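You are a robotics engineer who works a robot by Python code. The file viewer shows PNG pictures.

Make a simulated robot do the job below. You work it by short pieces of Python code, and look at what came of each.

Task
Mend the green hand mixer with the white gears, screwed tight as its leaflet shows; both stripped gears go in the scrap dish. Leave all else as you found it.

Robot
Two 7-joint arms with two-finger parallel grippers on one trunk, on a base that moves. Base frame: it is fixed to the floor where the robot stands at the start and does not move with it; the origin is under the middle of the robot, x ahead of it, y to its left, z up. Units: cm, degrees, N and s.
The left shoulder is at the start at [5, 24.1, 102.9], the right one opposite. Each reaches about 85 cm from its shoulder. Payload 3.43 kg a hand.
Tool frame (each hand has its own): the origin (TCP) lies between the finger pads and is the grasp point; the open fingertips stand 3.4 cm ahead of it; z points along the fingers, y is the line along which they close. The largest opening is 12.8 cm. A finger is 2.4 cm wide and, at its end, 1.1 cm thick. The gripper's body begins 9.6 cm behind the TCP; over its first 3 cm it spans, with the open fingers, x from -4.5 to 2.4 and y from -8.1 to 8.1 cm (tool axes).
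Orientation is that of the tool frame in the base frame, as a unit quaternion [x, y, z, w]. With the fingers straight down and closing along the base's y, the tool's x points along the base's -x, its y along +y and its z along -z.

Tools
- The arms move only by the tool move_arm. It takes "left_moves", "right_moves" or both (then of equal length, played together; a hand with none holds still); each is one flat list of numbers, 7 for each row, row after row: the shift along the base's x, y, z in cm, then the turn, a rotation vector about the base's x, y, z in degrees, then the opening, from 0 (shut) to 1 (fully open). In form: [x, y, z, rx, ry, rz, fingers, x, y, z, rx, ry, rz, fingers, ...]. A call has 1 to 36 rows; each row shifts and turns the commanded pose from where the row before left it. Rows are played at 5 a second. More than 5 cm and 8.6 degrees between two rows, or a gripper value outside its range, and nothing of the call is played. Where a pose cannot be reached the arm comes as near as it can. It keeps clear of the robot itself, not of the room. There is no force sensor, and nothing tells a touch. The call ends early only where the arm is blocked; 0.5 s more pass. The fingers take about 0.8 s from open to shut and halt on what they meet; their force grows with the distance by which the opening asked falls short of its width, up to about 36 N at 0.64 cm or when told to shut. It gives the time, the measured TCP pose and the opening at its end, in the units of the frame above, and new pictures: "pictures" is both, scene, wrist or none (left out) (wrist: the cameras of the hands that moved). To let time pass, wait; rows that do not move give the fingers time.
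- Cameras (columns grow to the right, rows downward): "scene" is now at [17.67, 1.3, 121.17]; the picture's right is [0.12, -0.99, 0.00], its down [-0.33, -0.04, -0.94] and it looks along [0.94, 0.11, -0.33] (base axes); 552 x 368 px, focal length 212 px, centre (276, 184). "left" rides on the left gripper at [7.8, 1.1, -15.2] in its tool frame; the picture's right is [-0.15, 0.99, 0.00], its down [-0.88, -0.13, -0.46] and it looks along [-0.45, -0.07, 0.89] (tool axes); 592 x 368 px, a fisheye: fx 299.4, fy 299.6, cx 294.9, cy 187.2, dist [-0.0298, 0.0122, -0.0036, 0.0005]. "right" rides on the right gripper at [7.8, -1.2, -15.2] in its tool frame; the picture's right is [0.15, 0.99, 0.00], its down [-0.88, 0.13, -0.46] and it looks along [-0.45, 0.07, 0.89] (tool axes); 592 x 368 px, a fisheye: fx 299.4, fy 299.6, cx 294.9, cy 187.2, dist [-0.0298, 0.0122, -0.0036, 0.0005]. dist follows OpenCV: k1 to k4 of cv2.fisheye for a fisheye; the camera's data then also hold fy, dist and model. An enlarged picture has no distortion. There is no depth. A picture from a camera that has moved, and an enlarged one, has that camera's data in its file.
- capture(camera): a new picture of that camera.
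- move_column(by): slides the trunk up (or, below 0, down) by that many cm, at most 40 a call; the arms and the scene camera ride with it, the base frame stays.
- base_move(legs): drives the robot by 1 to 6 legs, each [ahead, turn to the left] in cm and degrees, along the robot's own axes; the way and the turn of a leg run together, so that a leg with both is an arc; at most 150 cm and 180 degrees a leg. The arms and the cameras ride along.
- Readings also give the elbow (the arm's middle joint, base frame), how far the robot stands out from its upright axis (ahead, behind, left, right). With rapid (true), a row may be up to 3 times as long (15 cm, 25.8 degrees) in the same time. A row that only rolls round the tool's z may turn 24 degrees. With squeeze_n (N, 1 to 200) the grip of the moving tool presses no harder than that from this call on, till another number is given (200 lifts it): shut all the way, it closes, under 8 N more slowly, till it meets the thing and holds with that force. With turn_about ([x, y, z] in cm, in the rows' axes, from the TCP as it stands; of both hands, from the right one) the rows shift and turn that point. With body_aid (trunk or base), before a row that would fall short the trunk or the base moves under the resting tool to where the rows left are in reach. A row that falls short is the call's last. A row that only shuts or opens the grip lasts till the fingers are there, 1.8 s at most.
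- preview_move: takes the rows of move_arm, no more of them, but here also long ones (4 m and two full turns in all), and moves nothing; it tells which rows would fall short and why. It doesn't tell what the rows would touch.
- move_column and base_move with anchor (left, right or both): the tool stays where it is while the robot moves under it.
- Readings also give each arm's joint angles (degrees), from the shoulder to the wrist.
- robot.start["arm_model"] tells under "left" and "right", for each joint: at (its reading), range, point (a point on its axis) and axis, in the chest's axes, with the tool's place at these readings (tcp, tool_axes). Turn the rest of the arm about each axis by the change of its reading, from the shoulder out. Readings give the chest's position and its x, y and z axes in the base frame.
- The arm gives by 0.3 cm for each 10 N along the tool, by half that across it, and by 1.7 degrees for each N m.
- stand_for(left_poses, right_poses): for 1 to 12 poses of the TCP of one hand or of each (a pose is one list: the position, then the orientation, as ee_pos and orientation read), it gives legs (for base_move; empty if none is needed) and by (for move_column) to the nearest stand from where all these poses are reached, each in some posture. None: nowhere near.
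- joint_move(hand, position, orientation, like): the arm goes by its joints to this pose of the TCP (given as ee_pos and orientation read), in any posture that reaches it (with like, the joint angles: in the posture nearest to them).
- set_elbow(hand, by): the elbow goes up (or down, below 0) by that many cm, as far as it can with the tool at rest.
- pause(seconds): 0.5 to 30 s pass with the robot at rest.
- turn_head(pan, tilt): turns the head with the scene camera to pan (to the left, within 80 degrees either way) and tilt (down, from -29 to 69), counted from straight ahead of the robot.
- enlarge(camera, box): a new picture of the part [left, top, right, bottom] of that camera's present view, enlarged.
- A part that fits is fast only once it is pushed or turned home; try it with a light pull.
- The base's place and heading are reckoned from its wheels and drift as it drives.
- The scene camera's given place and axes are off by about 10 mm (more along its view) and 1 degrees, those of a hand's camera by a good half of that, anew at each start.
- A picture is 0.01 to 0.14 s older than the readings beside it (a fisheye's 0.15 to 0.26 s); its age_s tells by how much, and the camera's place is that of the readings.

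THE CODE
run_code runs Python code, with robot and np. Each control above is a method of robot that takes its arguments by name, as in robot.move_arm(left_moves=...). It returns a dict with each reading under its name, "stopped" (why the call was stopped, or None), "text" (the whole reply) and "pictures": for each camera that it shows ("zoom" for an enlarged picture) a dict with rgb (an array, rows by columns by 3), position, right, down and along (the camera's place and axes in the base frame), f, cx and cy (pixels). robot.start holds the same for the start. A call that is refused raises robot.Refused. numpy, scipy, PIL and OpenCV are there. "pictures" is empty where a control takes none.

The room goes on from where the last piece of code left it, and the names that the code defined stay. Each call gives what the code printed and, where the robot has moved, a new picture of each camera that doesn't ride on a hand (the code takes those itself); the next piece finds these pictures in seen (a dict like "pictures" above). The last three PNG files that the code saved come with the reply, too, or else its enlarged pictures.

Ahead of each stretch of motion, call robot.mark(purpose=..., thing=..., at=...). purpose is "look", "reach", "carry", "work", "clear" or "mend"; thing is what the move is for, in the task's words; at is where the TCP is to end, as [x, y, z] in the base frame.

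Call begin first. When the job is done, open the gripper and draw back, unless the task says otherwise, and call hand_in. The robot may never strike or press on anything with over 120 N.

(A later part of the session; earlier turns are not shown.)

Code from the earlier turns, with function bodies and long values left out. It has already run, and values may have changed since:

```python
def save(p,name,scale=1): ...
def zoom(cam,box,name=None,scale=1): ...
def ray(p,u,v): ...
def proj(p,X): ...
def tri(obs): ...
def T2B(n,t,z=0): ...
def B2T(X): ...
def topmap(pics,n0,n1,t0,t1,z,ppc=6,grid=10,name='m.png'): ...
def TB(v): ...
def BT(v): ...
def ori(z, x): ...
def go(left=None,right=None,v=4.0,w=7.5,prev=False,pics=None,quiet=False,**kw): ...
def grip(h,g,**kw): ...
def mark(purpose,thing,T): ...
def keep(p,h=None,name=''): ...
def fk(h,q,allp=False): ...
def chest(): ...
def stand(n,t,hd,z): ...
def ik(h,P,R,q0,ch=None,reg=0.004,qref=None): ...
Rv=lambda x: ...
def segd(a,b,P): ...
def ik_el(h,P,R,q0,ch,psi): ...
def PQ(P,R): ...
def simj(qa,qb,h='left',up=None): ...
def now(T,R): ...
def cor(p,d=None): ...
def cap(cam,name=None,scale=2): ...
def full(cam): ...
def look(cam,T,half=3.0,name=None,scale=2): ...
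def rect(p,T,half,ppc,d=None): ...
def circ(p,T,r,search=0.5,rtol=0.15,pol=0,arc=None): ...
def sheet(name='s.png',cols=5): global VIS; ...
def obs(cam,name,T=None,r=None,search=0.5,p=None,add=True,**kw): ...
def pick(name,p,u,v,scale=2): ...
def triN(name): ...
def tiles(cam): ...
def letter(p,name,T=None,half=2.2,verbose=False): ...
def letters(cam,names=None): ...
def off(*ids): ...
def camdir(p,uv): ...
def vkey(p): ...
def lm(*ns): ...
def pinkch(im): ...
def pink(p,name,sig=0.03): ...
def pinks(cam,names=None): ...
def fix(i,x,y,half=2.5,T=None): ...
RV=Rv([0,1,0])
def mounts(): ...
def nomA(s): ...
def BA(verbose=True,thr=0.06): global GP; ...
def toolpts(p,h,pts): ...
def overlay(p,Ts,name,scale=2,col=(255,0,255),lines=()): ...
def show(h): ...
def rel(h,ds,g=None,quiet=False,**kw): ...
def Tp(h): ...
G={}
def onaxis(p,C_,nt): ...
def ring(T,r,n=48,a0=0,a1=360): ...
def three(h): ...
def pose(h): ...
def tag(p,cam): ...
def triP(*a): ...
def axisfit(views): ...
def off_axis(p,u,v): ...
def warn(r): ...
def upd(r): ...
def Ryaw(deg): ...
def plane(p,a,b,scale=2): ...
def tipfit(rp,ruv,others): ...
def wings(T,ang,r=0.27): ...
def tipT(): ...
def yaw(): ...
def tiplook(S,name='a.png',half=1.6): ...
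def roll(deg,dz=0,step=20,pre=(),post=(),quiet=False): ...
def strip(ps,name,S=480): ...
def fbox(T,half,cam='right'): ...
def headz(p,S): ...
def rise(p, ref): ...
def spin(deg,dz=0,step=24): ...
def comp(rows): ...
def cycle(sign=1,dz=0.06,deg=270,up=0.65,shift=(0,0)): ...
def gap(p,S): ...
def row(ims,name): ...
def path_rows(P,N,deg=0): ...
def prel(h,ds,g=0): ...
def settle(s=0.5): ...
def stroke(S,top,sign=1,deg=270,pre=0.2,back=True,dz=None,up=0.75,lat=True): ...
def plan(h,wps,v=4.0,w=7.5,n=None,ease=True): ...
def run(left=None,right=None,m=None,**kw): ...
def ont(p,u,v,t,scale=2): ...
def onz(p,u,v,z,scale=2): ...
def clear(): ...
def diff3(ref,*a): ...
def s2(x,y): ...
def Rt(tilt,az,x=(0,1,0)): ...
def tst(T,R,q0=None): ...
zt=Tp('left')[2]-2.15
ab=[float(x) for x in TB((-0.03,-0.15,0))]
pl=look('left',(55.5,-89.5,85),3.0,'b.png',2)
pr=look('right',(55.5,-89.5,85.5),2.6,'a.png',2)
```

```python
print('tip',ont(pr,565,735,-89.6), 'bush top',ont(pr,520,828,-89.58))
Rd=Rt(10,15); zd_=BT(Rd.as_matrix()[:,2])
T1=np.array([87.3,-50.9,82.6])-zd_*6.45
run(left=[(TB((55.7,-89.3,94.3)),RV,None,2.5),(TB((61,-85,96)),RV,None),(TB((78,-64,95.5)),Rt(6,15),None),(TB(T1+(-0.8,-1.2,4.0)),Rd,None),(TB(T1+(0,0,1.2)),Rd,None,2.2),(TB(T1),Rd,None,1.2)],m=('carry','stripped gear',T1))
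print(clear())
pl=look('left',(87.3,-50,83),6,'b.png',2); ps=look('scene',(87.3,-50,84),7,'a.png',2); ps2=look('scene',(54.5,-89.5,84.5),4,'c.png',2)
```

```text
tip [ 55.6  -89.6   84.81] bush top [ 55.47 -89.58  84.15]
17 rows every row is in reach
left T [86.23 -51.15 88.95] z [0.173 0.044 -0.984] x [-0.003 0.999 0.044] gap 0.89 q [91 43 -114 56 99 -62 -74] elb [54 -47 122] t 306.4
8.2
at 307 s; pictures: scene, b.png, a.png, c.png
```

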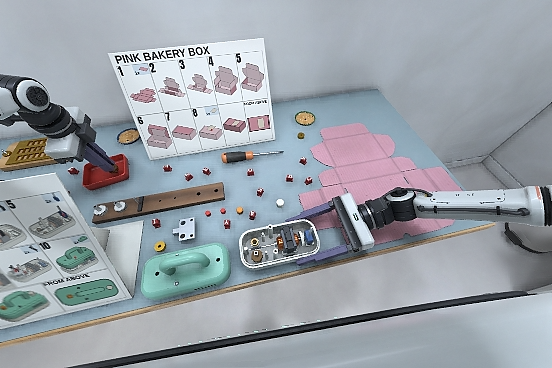

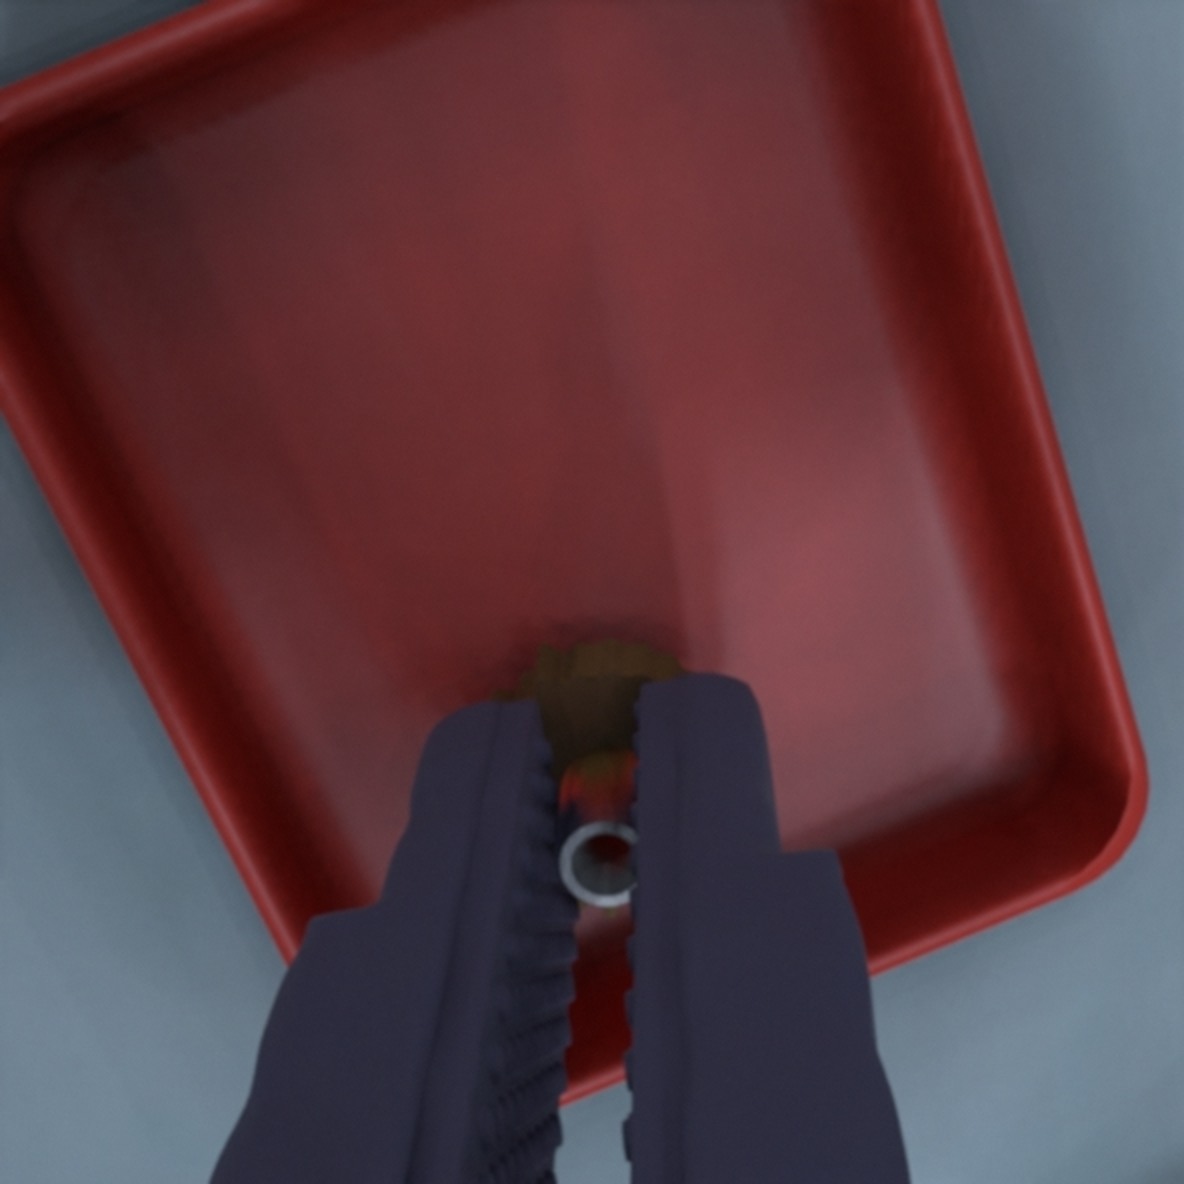

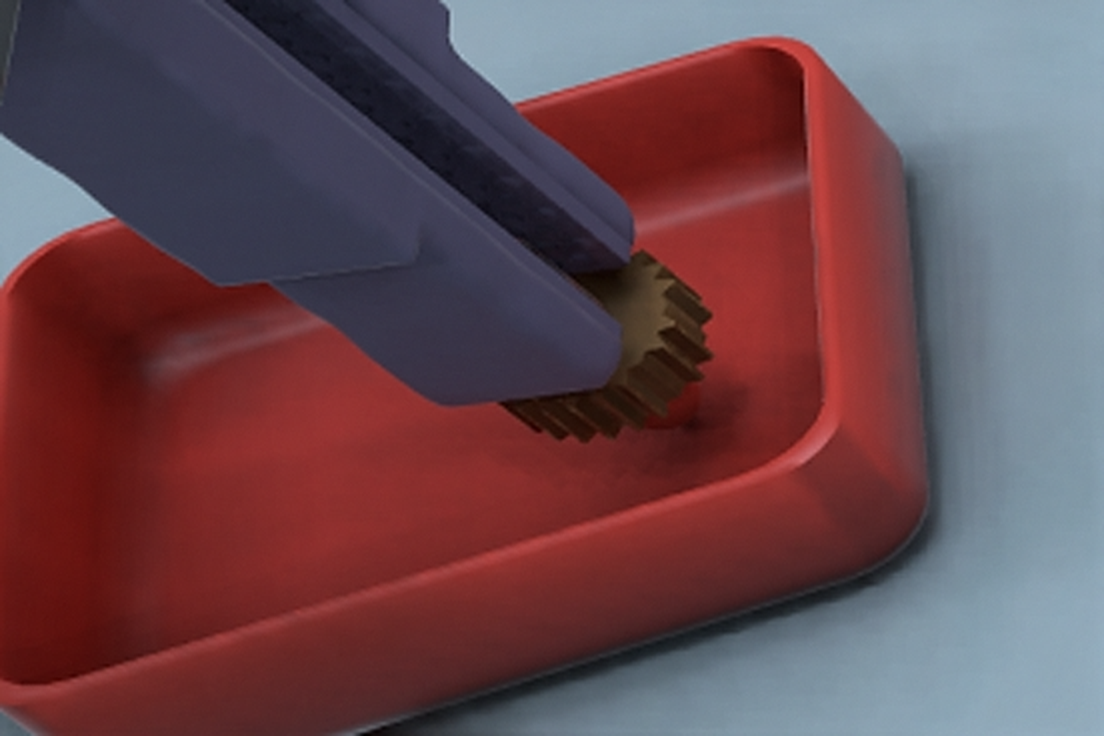

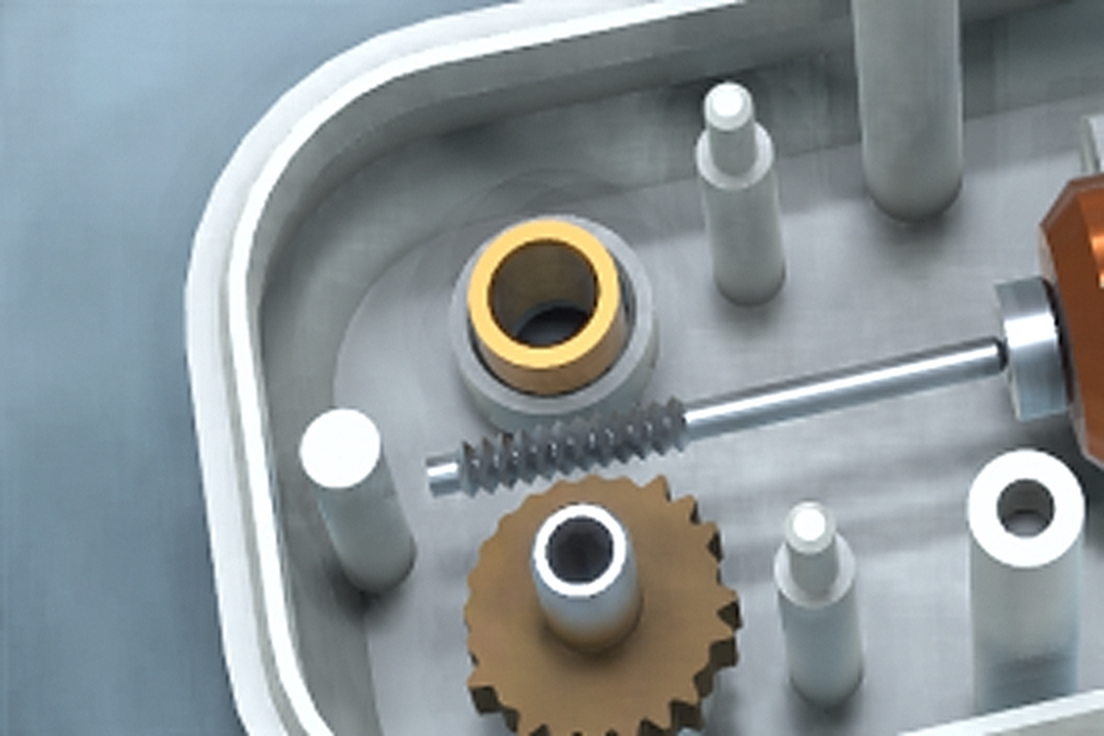

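```python
BU=ps2; VIS=[]; obs('scene','bush',(55.49,-89.55,84.15),0.57,0.2,p=BU,add=False); obs('scene','pn',add=False); obs('scene','pf',add=False)
mark('clear','stripped gear',(85.6,-51.4,91.5))
grip('left',0.25)
run(left=[(TB((85.6,-51.4,91.3)),Rd,0.25,2.5),(TB((77,-55,91.2)),RV,0.16),(TB((72.9,-55.5,90.3)),RV,0.16,2.5),(TB((72.78,-55.55,88.4)),RV,0.16,1.2)],m=('reach','white gear',(72.78,-55.55,88.35)))
settle(); show('left'); print(clear())
pl=look('left',(72.8,-55.6,85.3),3.0,'b.png',2); pr=look('right',(72.8,-55.6,85.5),3,'a.png',2); pd=look('right',(87,-49,83.5),7,'c.png',2)
```

```text
181 scene bush [ 55.49 -89.54  84.15] r 0.598 s 6.78
181 scene pn [ 50.78 -93.79  88.69] r 0.554 s 7.02
181 scene pf [ 56.61 -93.79  88.69] r 0.554 s 5.47
left gap 3.2 None
8 rows every row is in reach
left T [72.79 -55.64 88.44] z [0.004 -0.001 -1.000] x [0.000 1.000 -0.001] gap 2.06 q [98 57 -121 90 95 -66 -56] elb [49 -42 124] t 310.5
left T [72.78 -55.63 88.45] z [0.004 -0.000 -1.000] x [0.000 1.000 -0.000] gap 2.06 q [98 57 -121 90 95 -66 -56] elb [49 -42 124] t 311.1
6.3
at 311 s; pictures: scene, b.png, a.png, c.png
```

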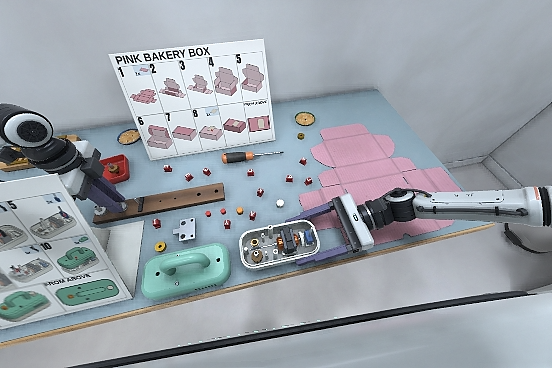

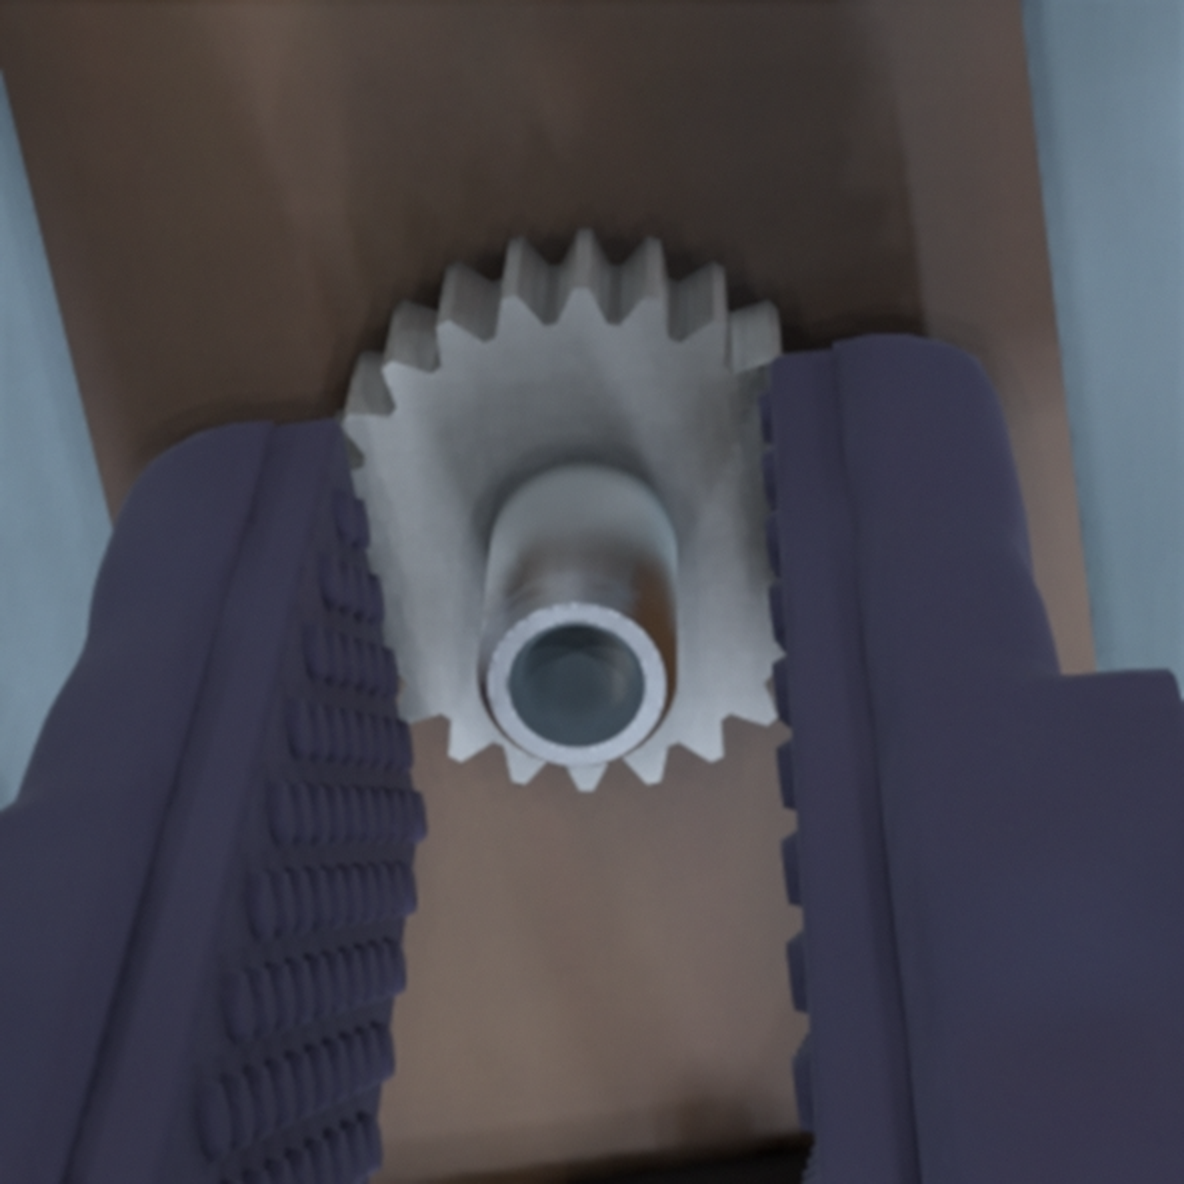

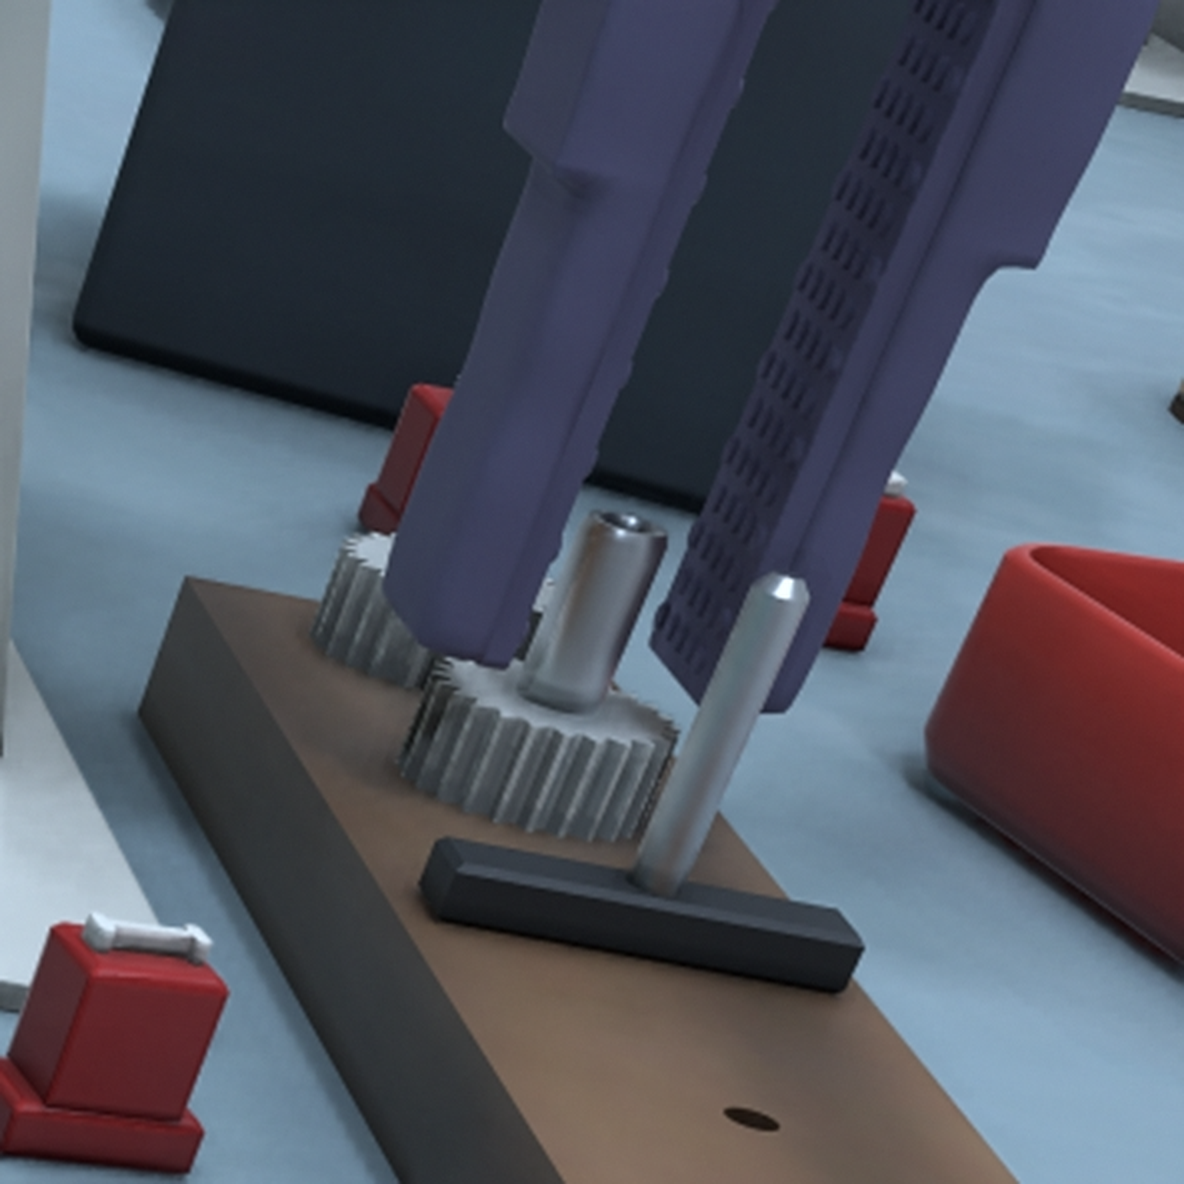

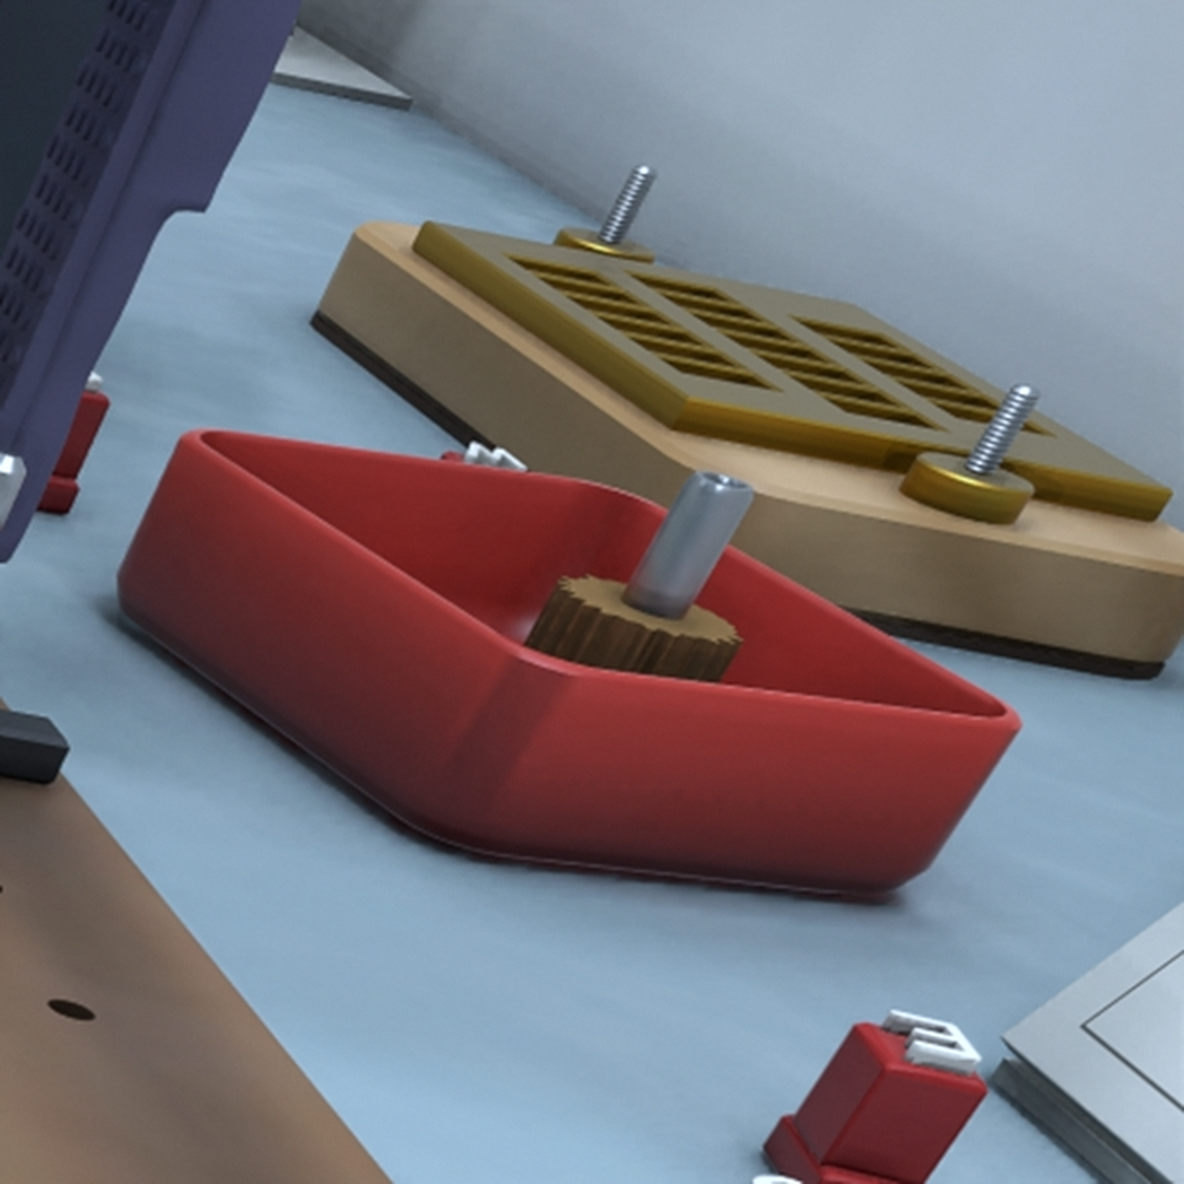

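```python
rel('left',[(-0.04,0,-0.08)],quiet=True)
grip('left',0.0); G['ng2']=pose('left'); show('left')
mark('carry','white gear',(55.5,-89.55,89.1))
rel('left',[(0,0,0.2),(0,0,0.4),(0,0,0.5),(0,0,0.5),(0,0,0.4)]); settle(); show('left')
pl=look('left',(72.8,-55.6,86.5),3.0,'b.png',2); pr=look('right',(72.8,-55.6,86),3,'a.png',2); ps=look('scene',(66,-58,103),9,'c.png',2)
```

```text
left gap 0.85 None
left T [72.82 -55.68 88.41] z [-0.001 0.000 -1.000] x [0.002 1.000 0.000] gap 0.85 q [98 56 -121 89 95 -66 -56] elb [49 -42 124] t 312.3
left T [72.69 -55.62 90.33] z [-0.002 0.001 -1.000] x [0.001 1.000 0.001] gap 0.85 q [100 58 -120 91 96 -69 -56] elb [48 -42 125] t 314.0
left T [72.69 -55.61 90.30] z [-0.002 0.001 -1.000] x [0.001 1.000 0.001] gap 0.85 q [100 58 -120 91 96 -69 -56] elb [48 -42 125] t 314.7
at 315 s; pictures: scene, b.png, a.png, c.png
```

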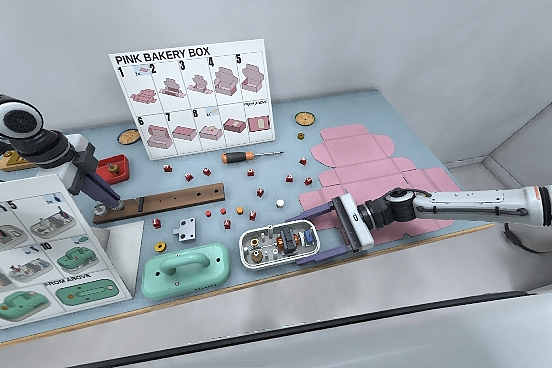

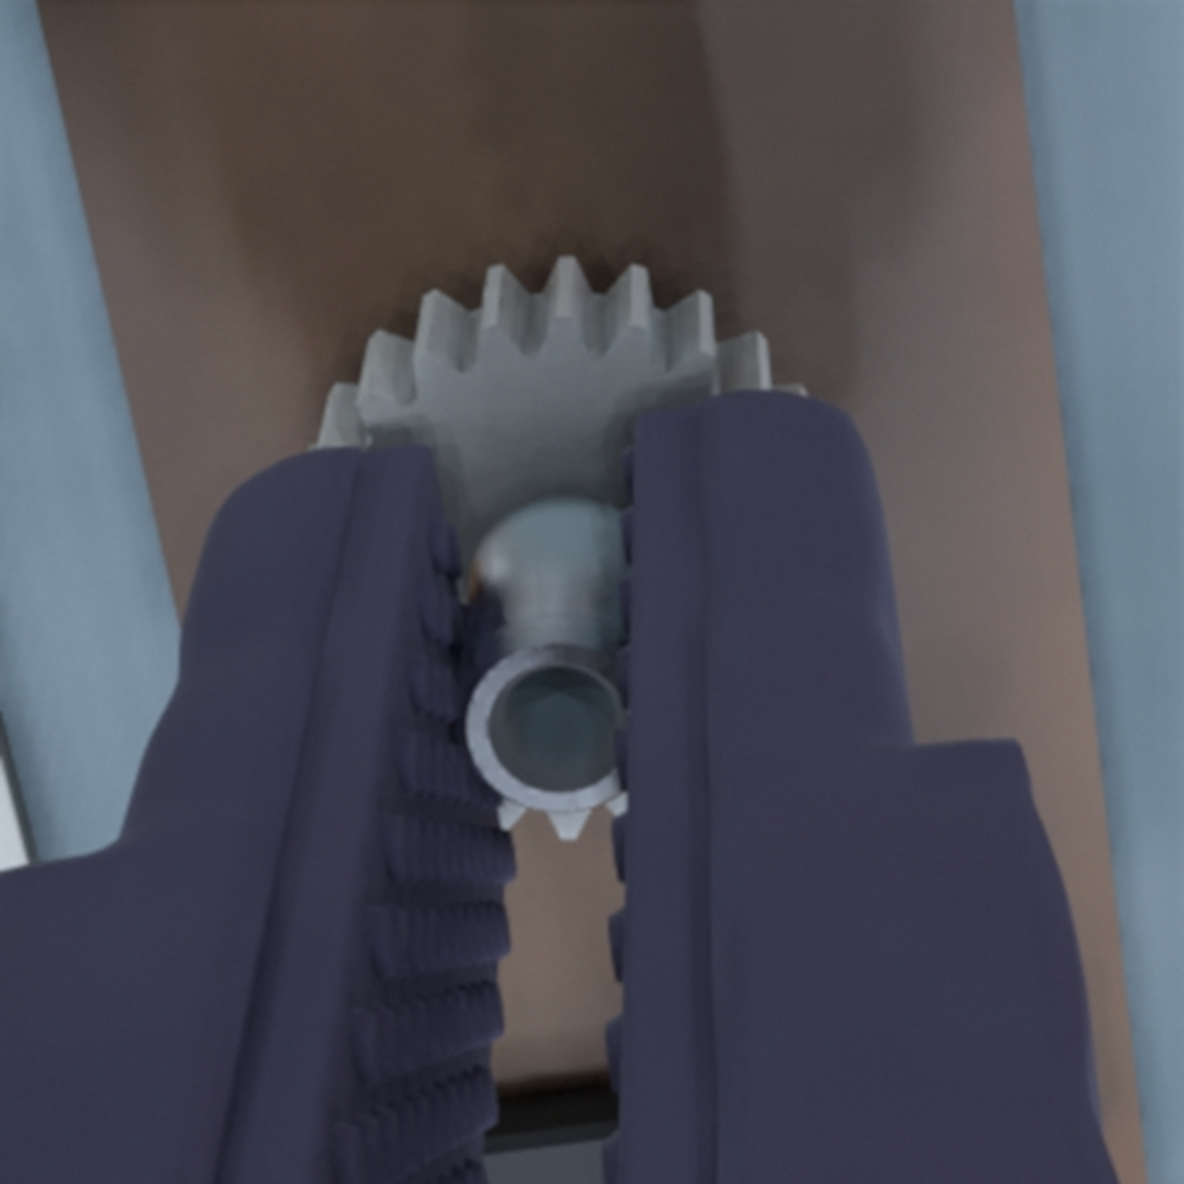

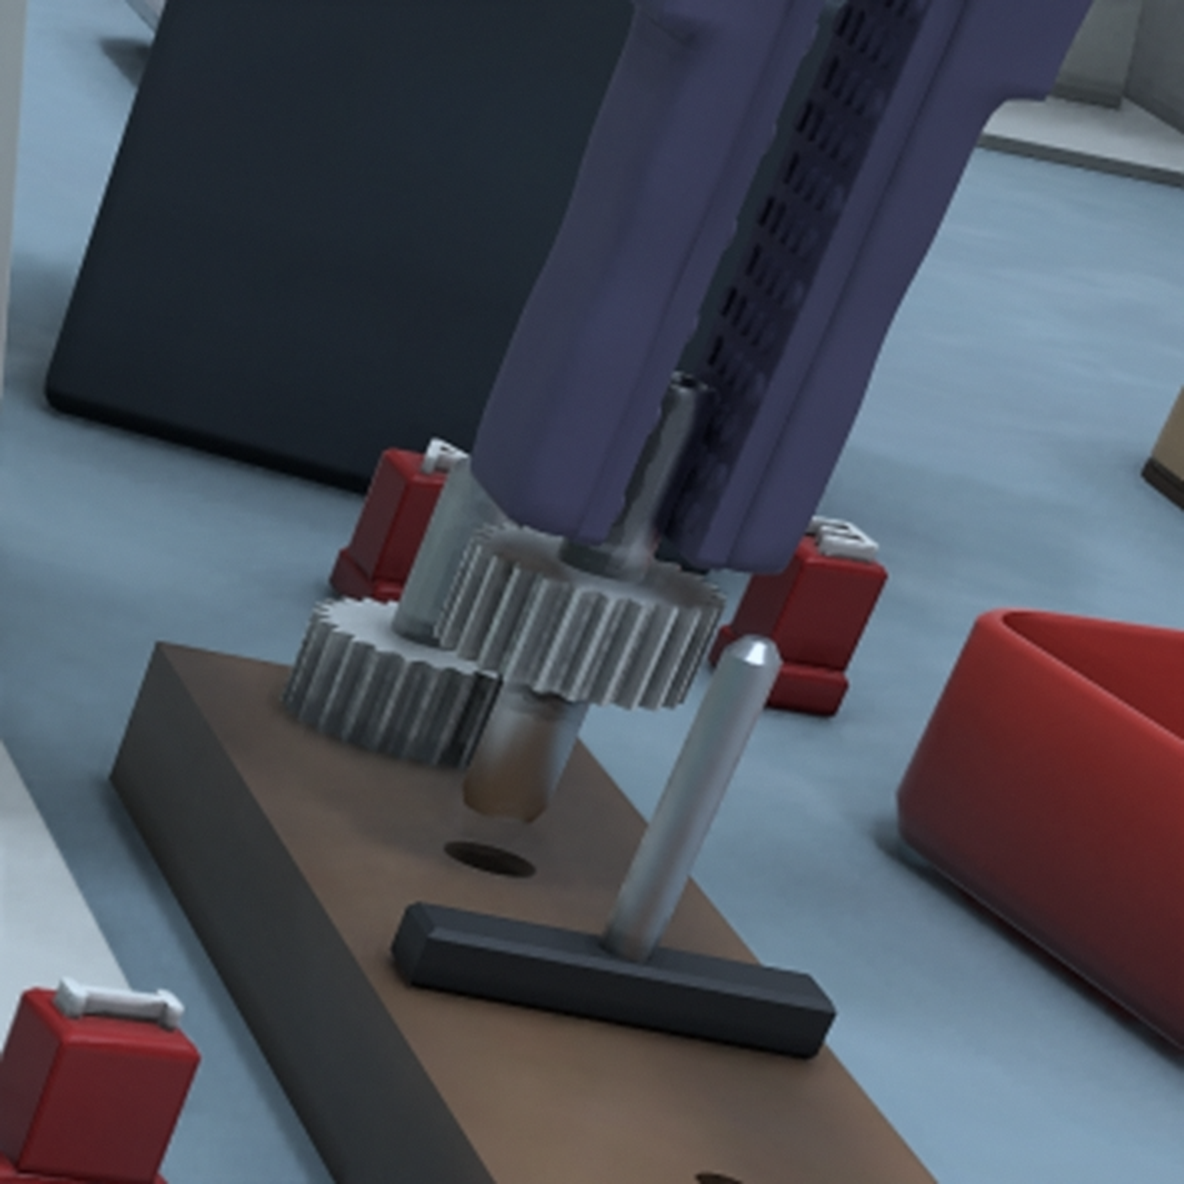

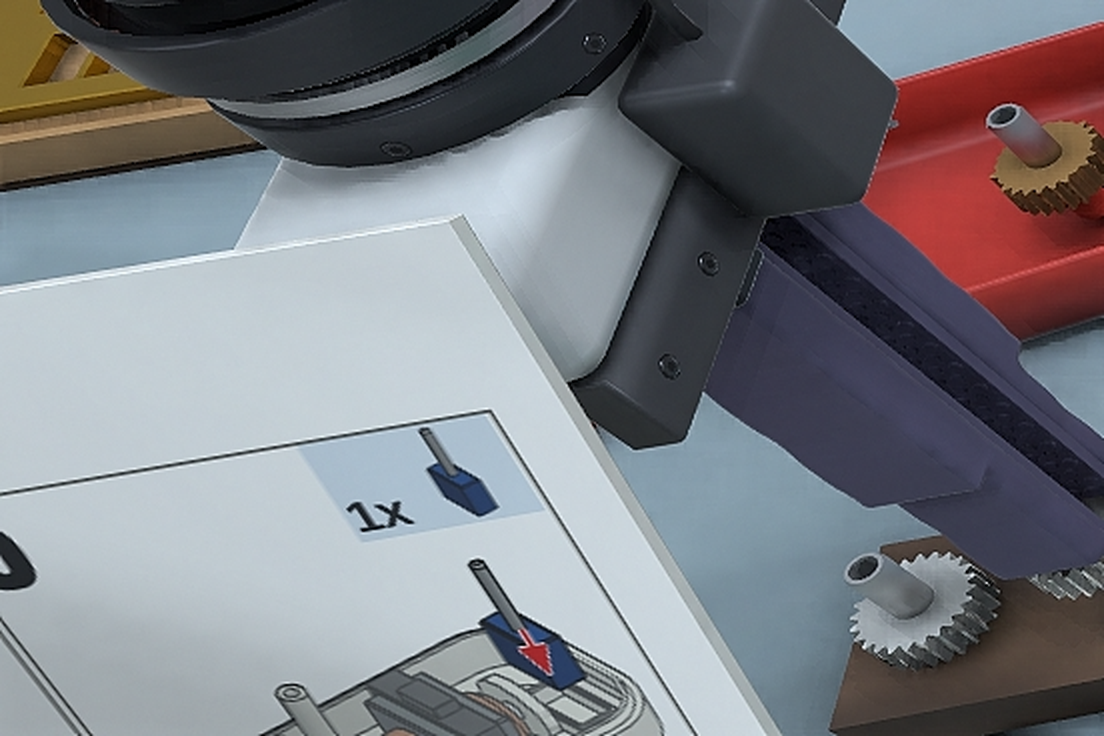

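```python
def inhand(p,zoff,r,search=0.2,**kw):
    P,R=pose('left'); T=BT(P)+np.array([0,0,-zoff]); C_=obs('left','x',T,r,search,p=p,add=False,**kw); return (C_-BT(P)).round(3)
VIS=[]; o1=inhand(pl,2.12,0.335); o2=inhand(pl,3.92,1.45,arc=(140,220),rtol=0.01); print(o1,o2)
run(left=[(TB((76,-57,92)),RV,None,3.0),(TB((76,-64.5,94.5)),RV,None),(TB((57.2,-88,95)),RV,None),(TB((55.5-o1[0],-89.57-o1[1],93.6)),RV,None,2.2),(TB((55.5-o1[0],-89.57-o1[1],91.15)),RV,None,1.3)],m=('carry','white gear',(55.5,-89.55,89.1)))
settle(); show('left')
pl=look('left',(55.5,-89.5,85.3),3.0,'b.png',2); pr=look('right',(55.5,-89.5,85.5),2.6,'a.png',2)
```

```text
181 left x [ 72.66 -55.53  88.18] r 0.331 s 3.48
181 left x [ 72.7  -55.41  86.38] r 1.483 s 2.74
[-0.04  0.08 -2.12] [ 0.01  0.2  -3.92]
15 rows every row is in reach
left T [55.76 -89.71 91.18] z [-0.004 0.001 -1.000] x [0.001 1.000 0.001] gap 0.85 q [100 12 -114 113 91 -66 12] elb [59 -62 127] t 318.4
left T [55.77 -89.71 91.21] z [-0.002 0.001 -1.000] x [0.001 1.000 0.001] gap 0.85 q [100 12 -114 113 91 -66 12] elb [59 -63 127] t 319.1
at 319 s; pictures: scene, b.png, a.png
```

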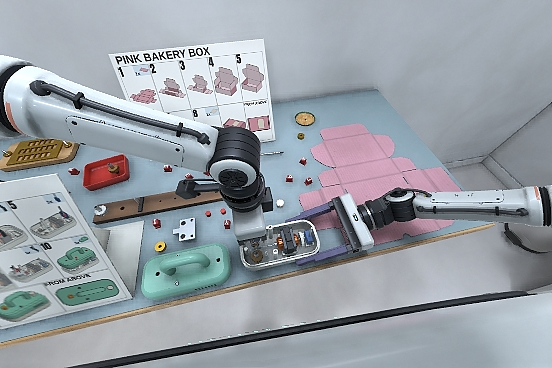

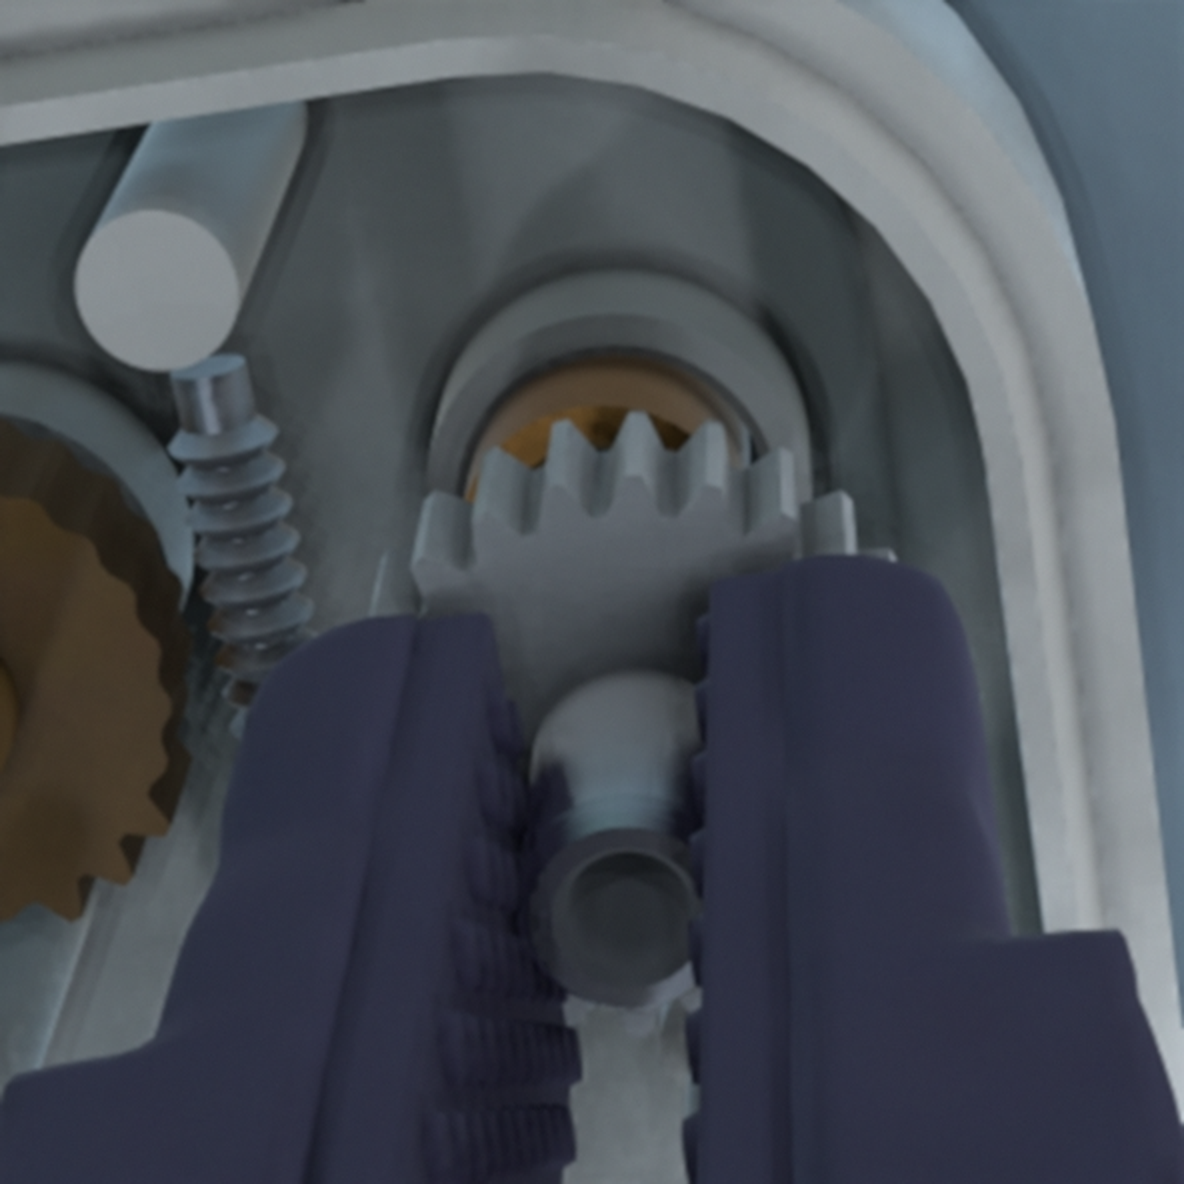

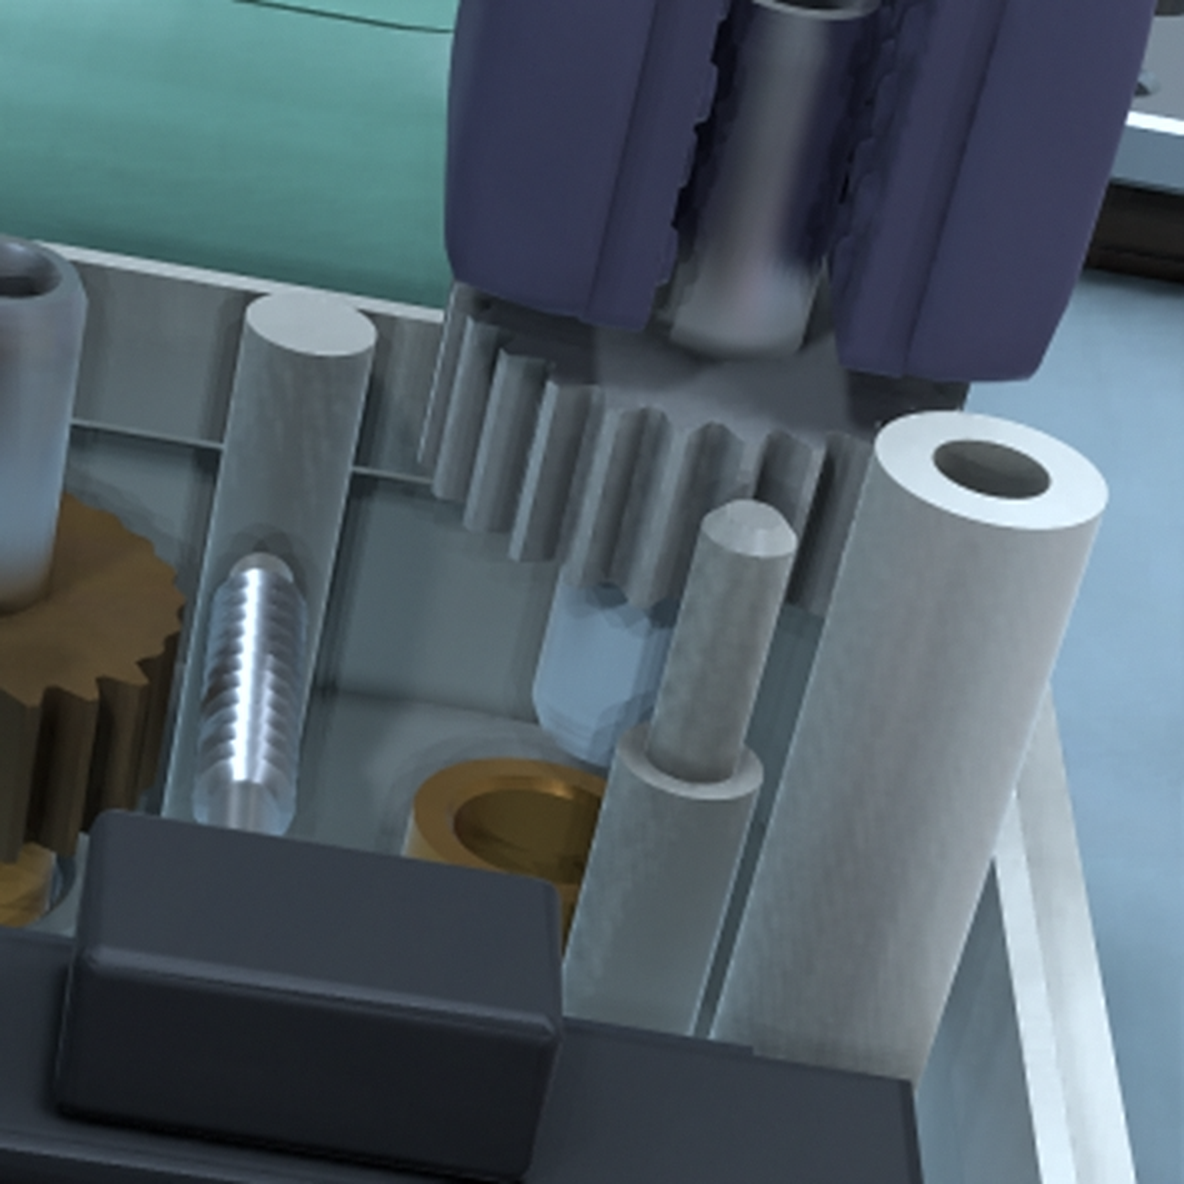

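```python
z0=Tp('left')[2]
a,b=onz(pl,638,476,z0-3.92),onz(pl,642,1036,z0-3.92); print('gear top',a,b,(a+b)/2,'bottom tooth',onz(pl,638,412,z0-4.92))
VIS=[]; print(inhand(pl,2.12,0.335),Tp('left'))
obs('left','bushtop',(55.49,-89.55,84.15),0.8,0.15,p=pl,add=False,arc=(135,225),rtol=0.01)
obs('left','bossfoot',(55.5,-89.5,82.45),1.113,0.2,p=pl,add=False,arc=(110,250),rtol=0.01)
obs('left','spn',(51.78,-89.55,86.95),0.335,0.2,add=False)
print('bush top edge',onz(pl,603,405,84.15))
print('right: spindle left edge',ont(pr,533,690,-89.6),'bore left',ont(pr,455,822,-89.6),'bush left',ont(pr,412,805,-89.6))
sheet('c.png')
```

```text
gear top [ 55.98 -88.18  87.29] [ 55.53 -91.05  87.29] [ 55.76 -89.62  87.29] bottom tooth [ 55.95 -88.18  86.29]
181 left x [ 55.71 -89.68  89.09] r 0.378 s 1.93
[-0.06  0.03 -2.12] [ 55.77 -89.71  91.21]
181 left bushtop [ 55.48 -89.57  84.15] r 0.82 s 2.66
181 left bossfoot [ 55.54 -89.61  82.45] r 1.118 s 3.66
181 left spn [ 51.84 -89.56  86.95] r 0.335 s 5.68
bush top edge [ 55.61 -88.76  84.15]
right: spindle left edge [ 55.34 -89.6   85.05] bore left [ 55.06 -89.6   84.13] bush left [ 54.79 -89.6   84.19]
at 319 s; pictures: c.png
```

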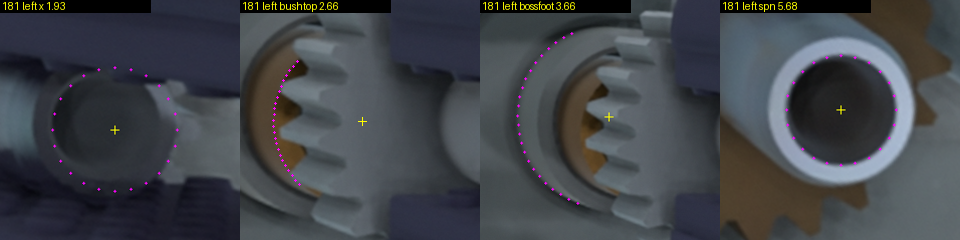

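```python
mark('work','white gear',(55.52,-89.66,89.1))
rel('left',[(-0.15,0.03,-0.2),(-0.1,0.02,-0.25)],quiet=True); settle(); show('left')
pl=look('left',(55.5,-89.5,85.3),3.0,'b.png',2); pr=look('right',(55.5,-89.5,85.5),2.6,'a.png',2)
VIS=[]; obs('left','bossfoot',(55.5,-89.5,82.45),1.113,0.2,p=pl,add=False,arc=(110,250),rtol=0.01)
obs('left','spn',(51.78,-89.55,86.95),0.335,0.2,add=False)
```

```text
left T [55.45 -89.66 90.92] z [-0.002 0.001 -1.000] x [0.001 1.000 0.001] gap 0.85 q [100 12 -115 113 90 -66 12] elb [60 -62 127] t 320.5
181 left bossfoot [ 55.57 -89.68  82.45] r 1.118 s 3.54
181 left spn [ 51.84 -89.63  86.95] r 0.337 s 5.8
at 321 s; pictures: scene, b.png, a.png
```

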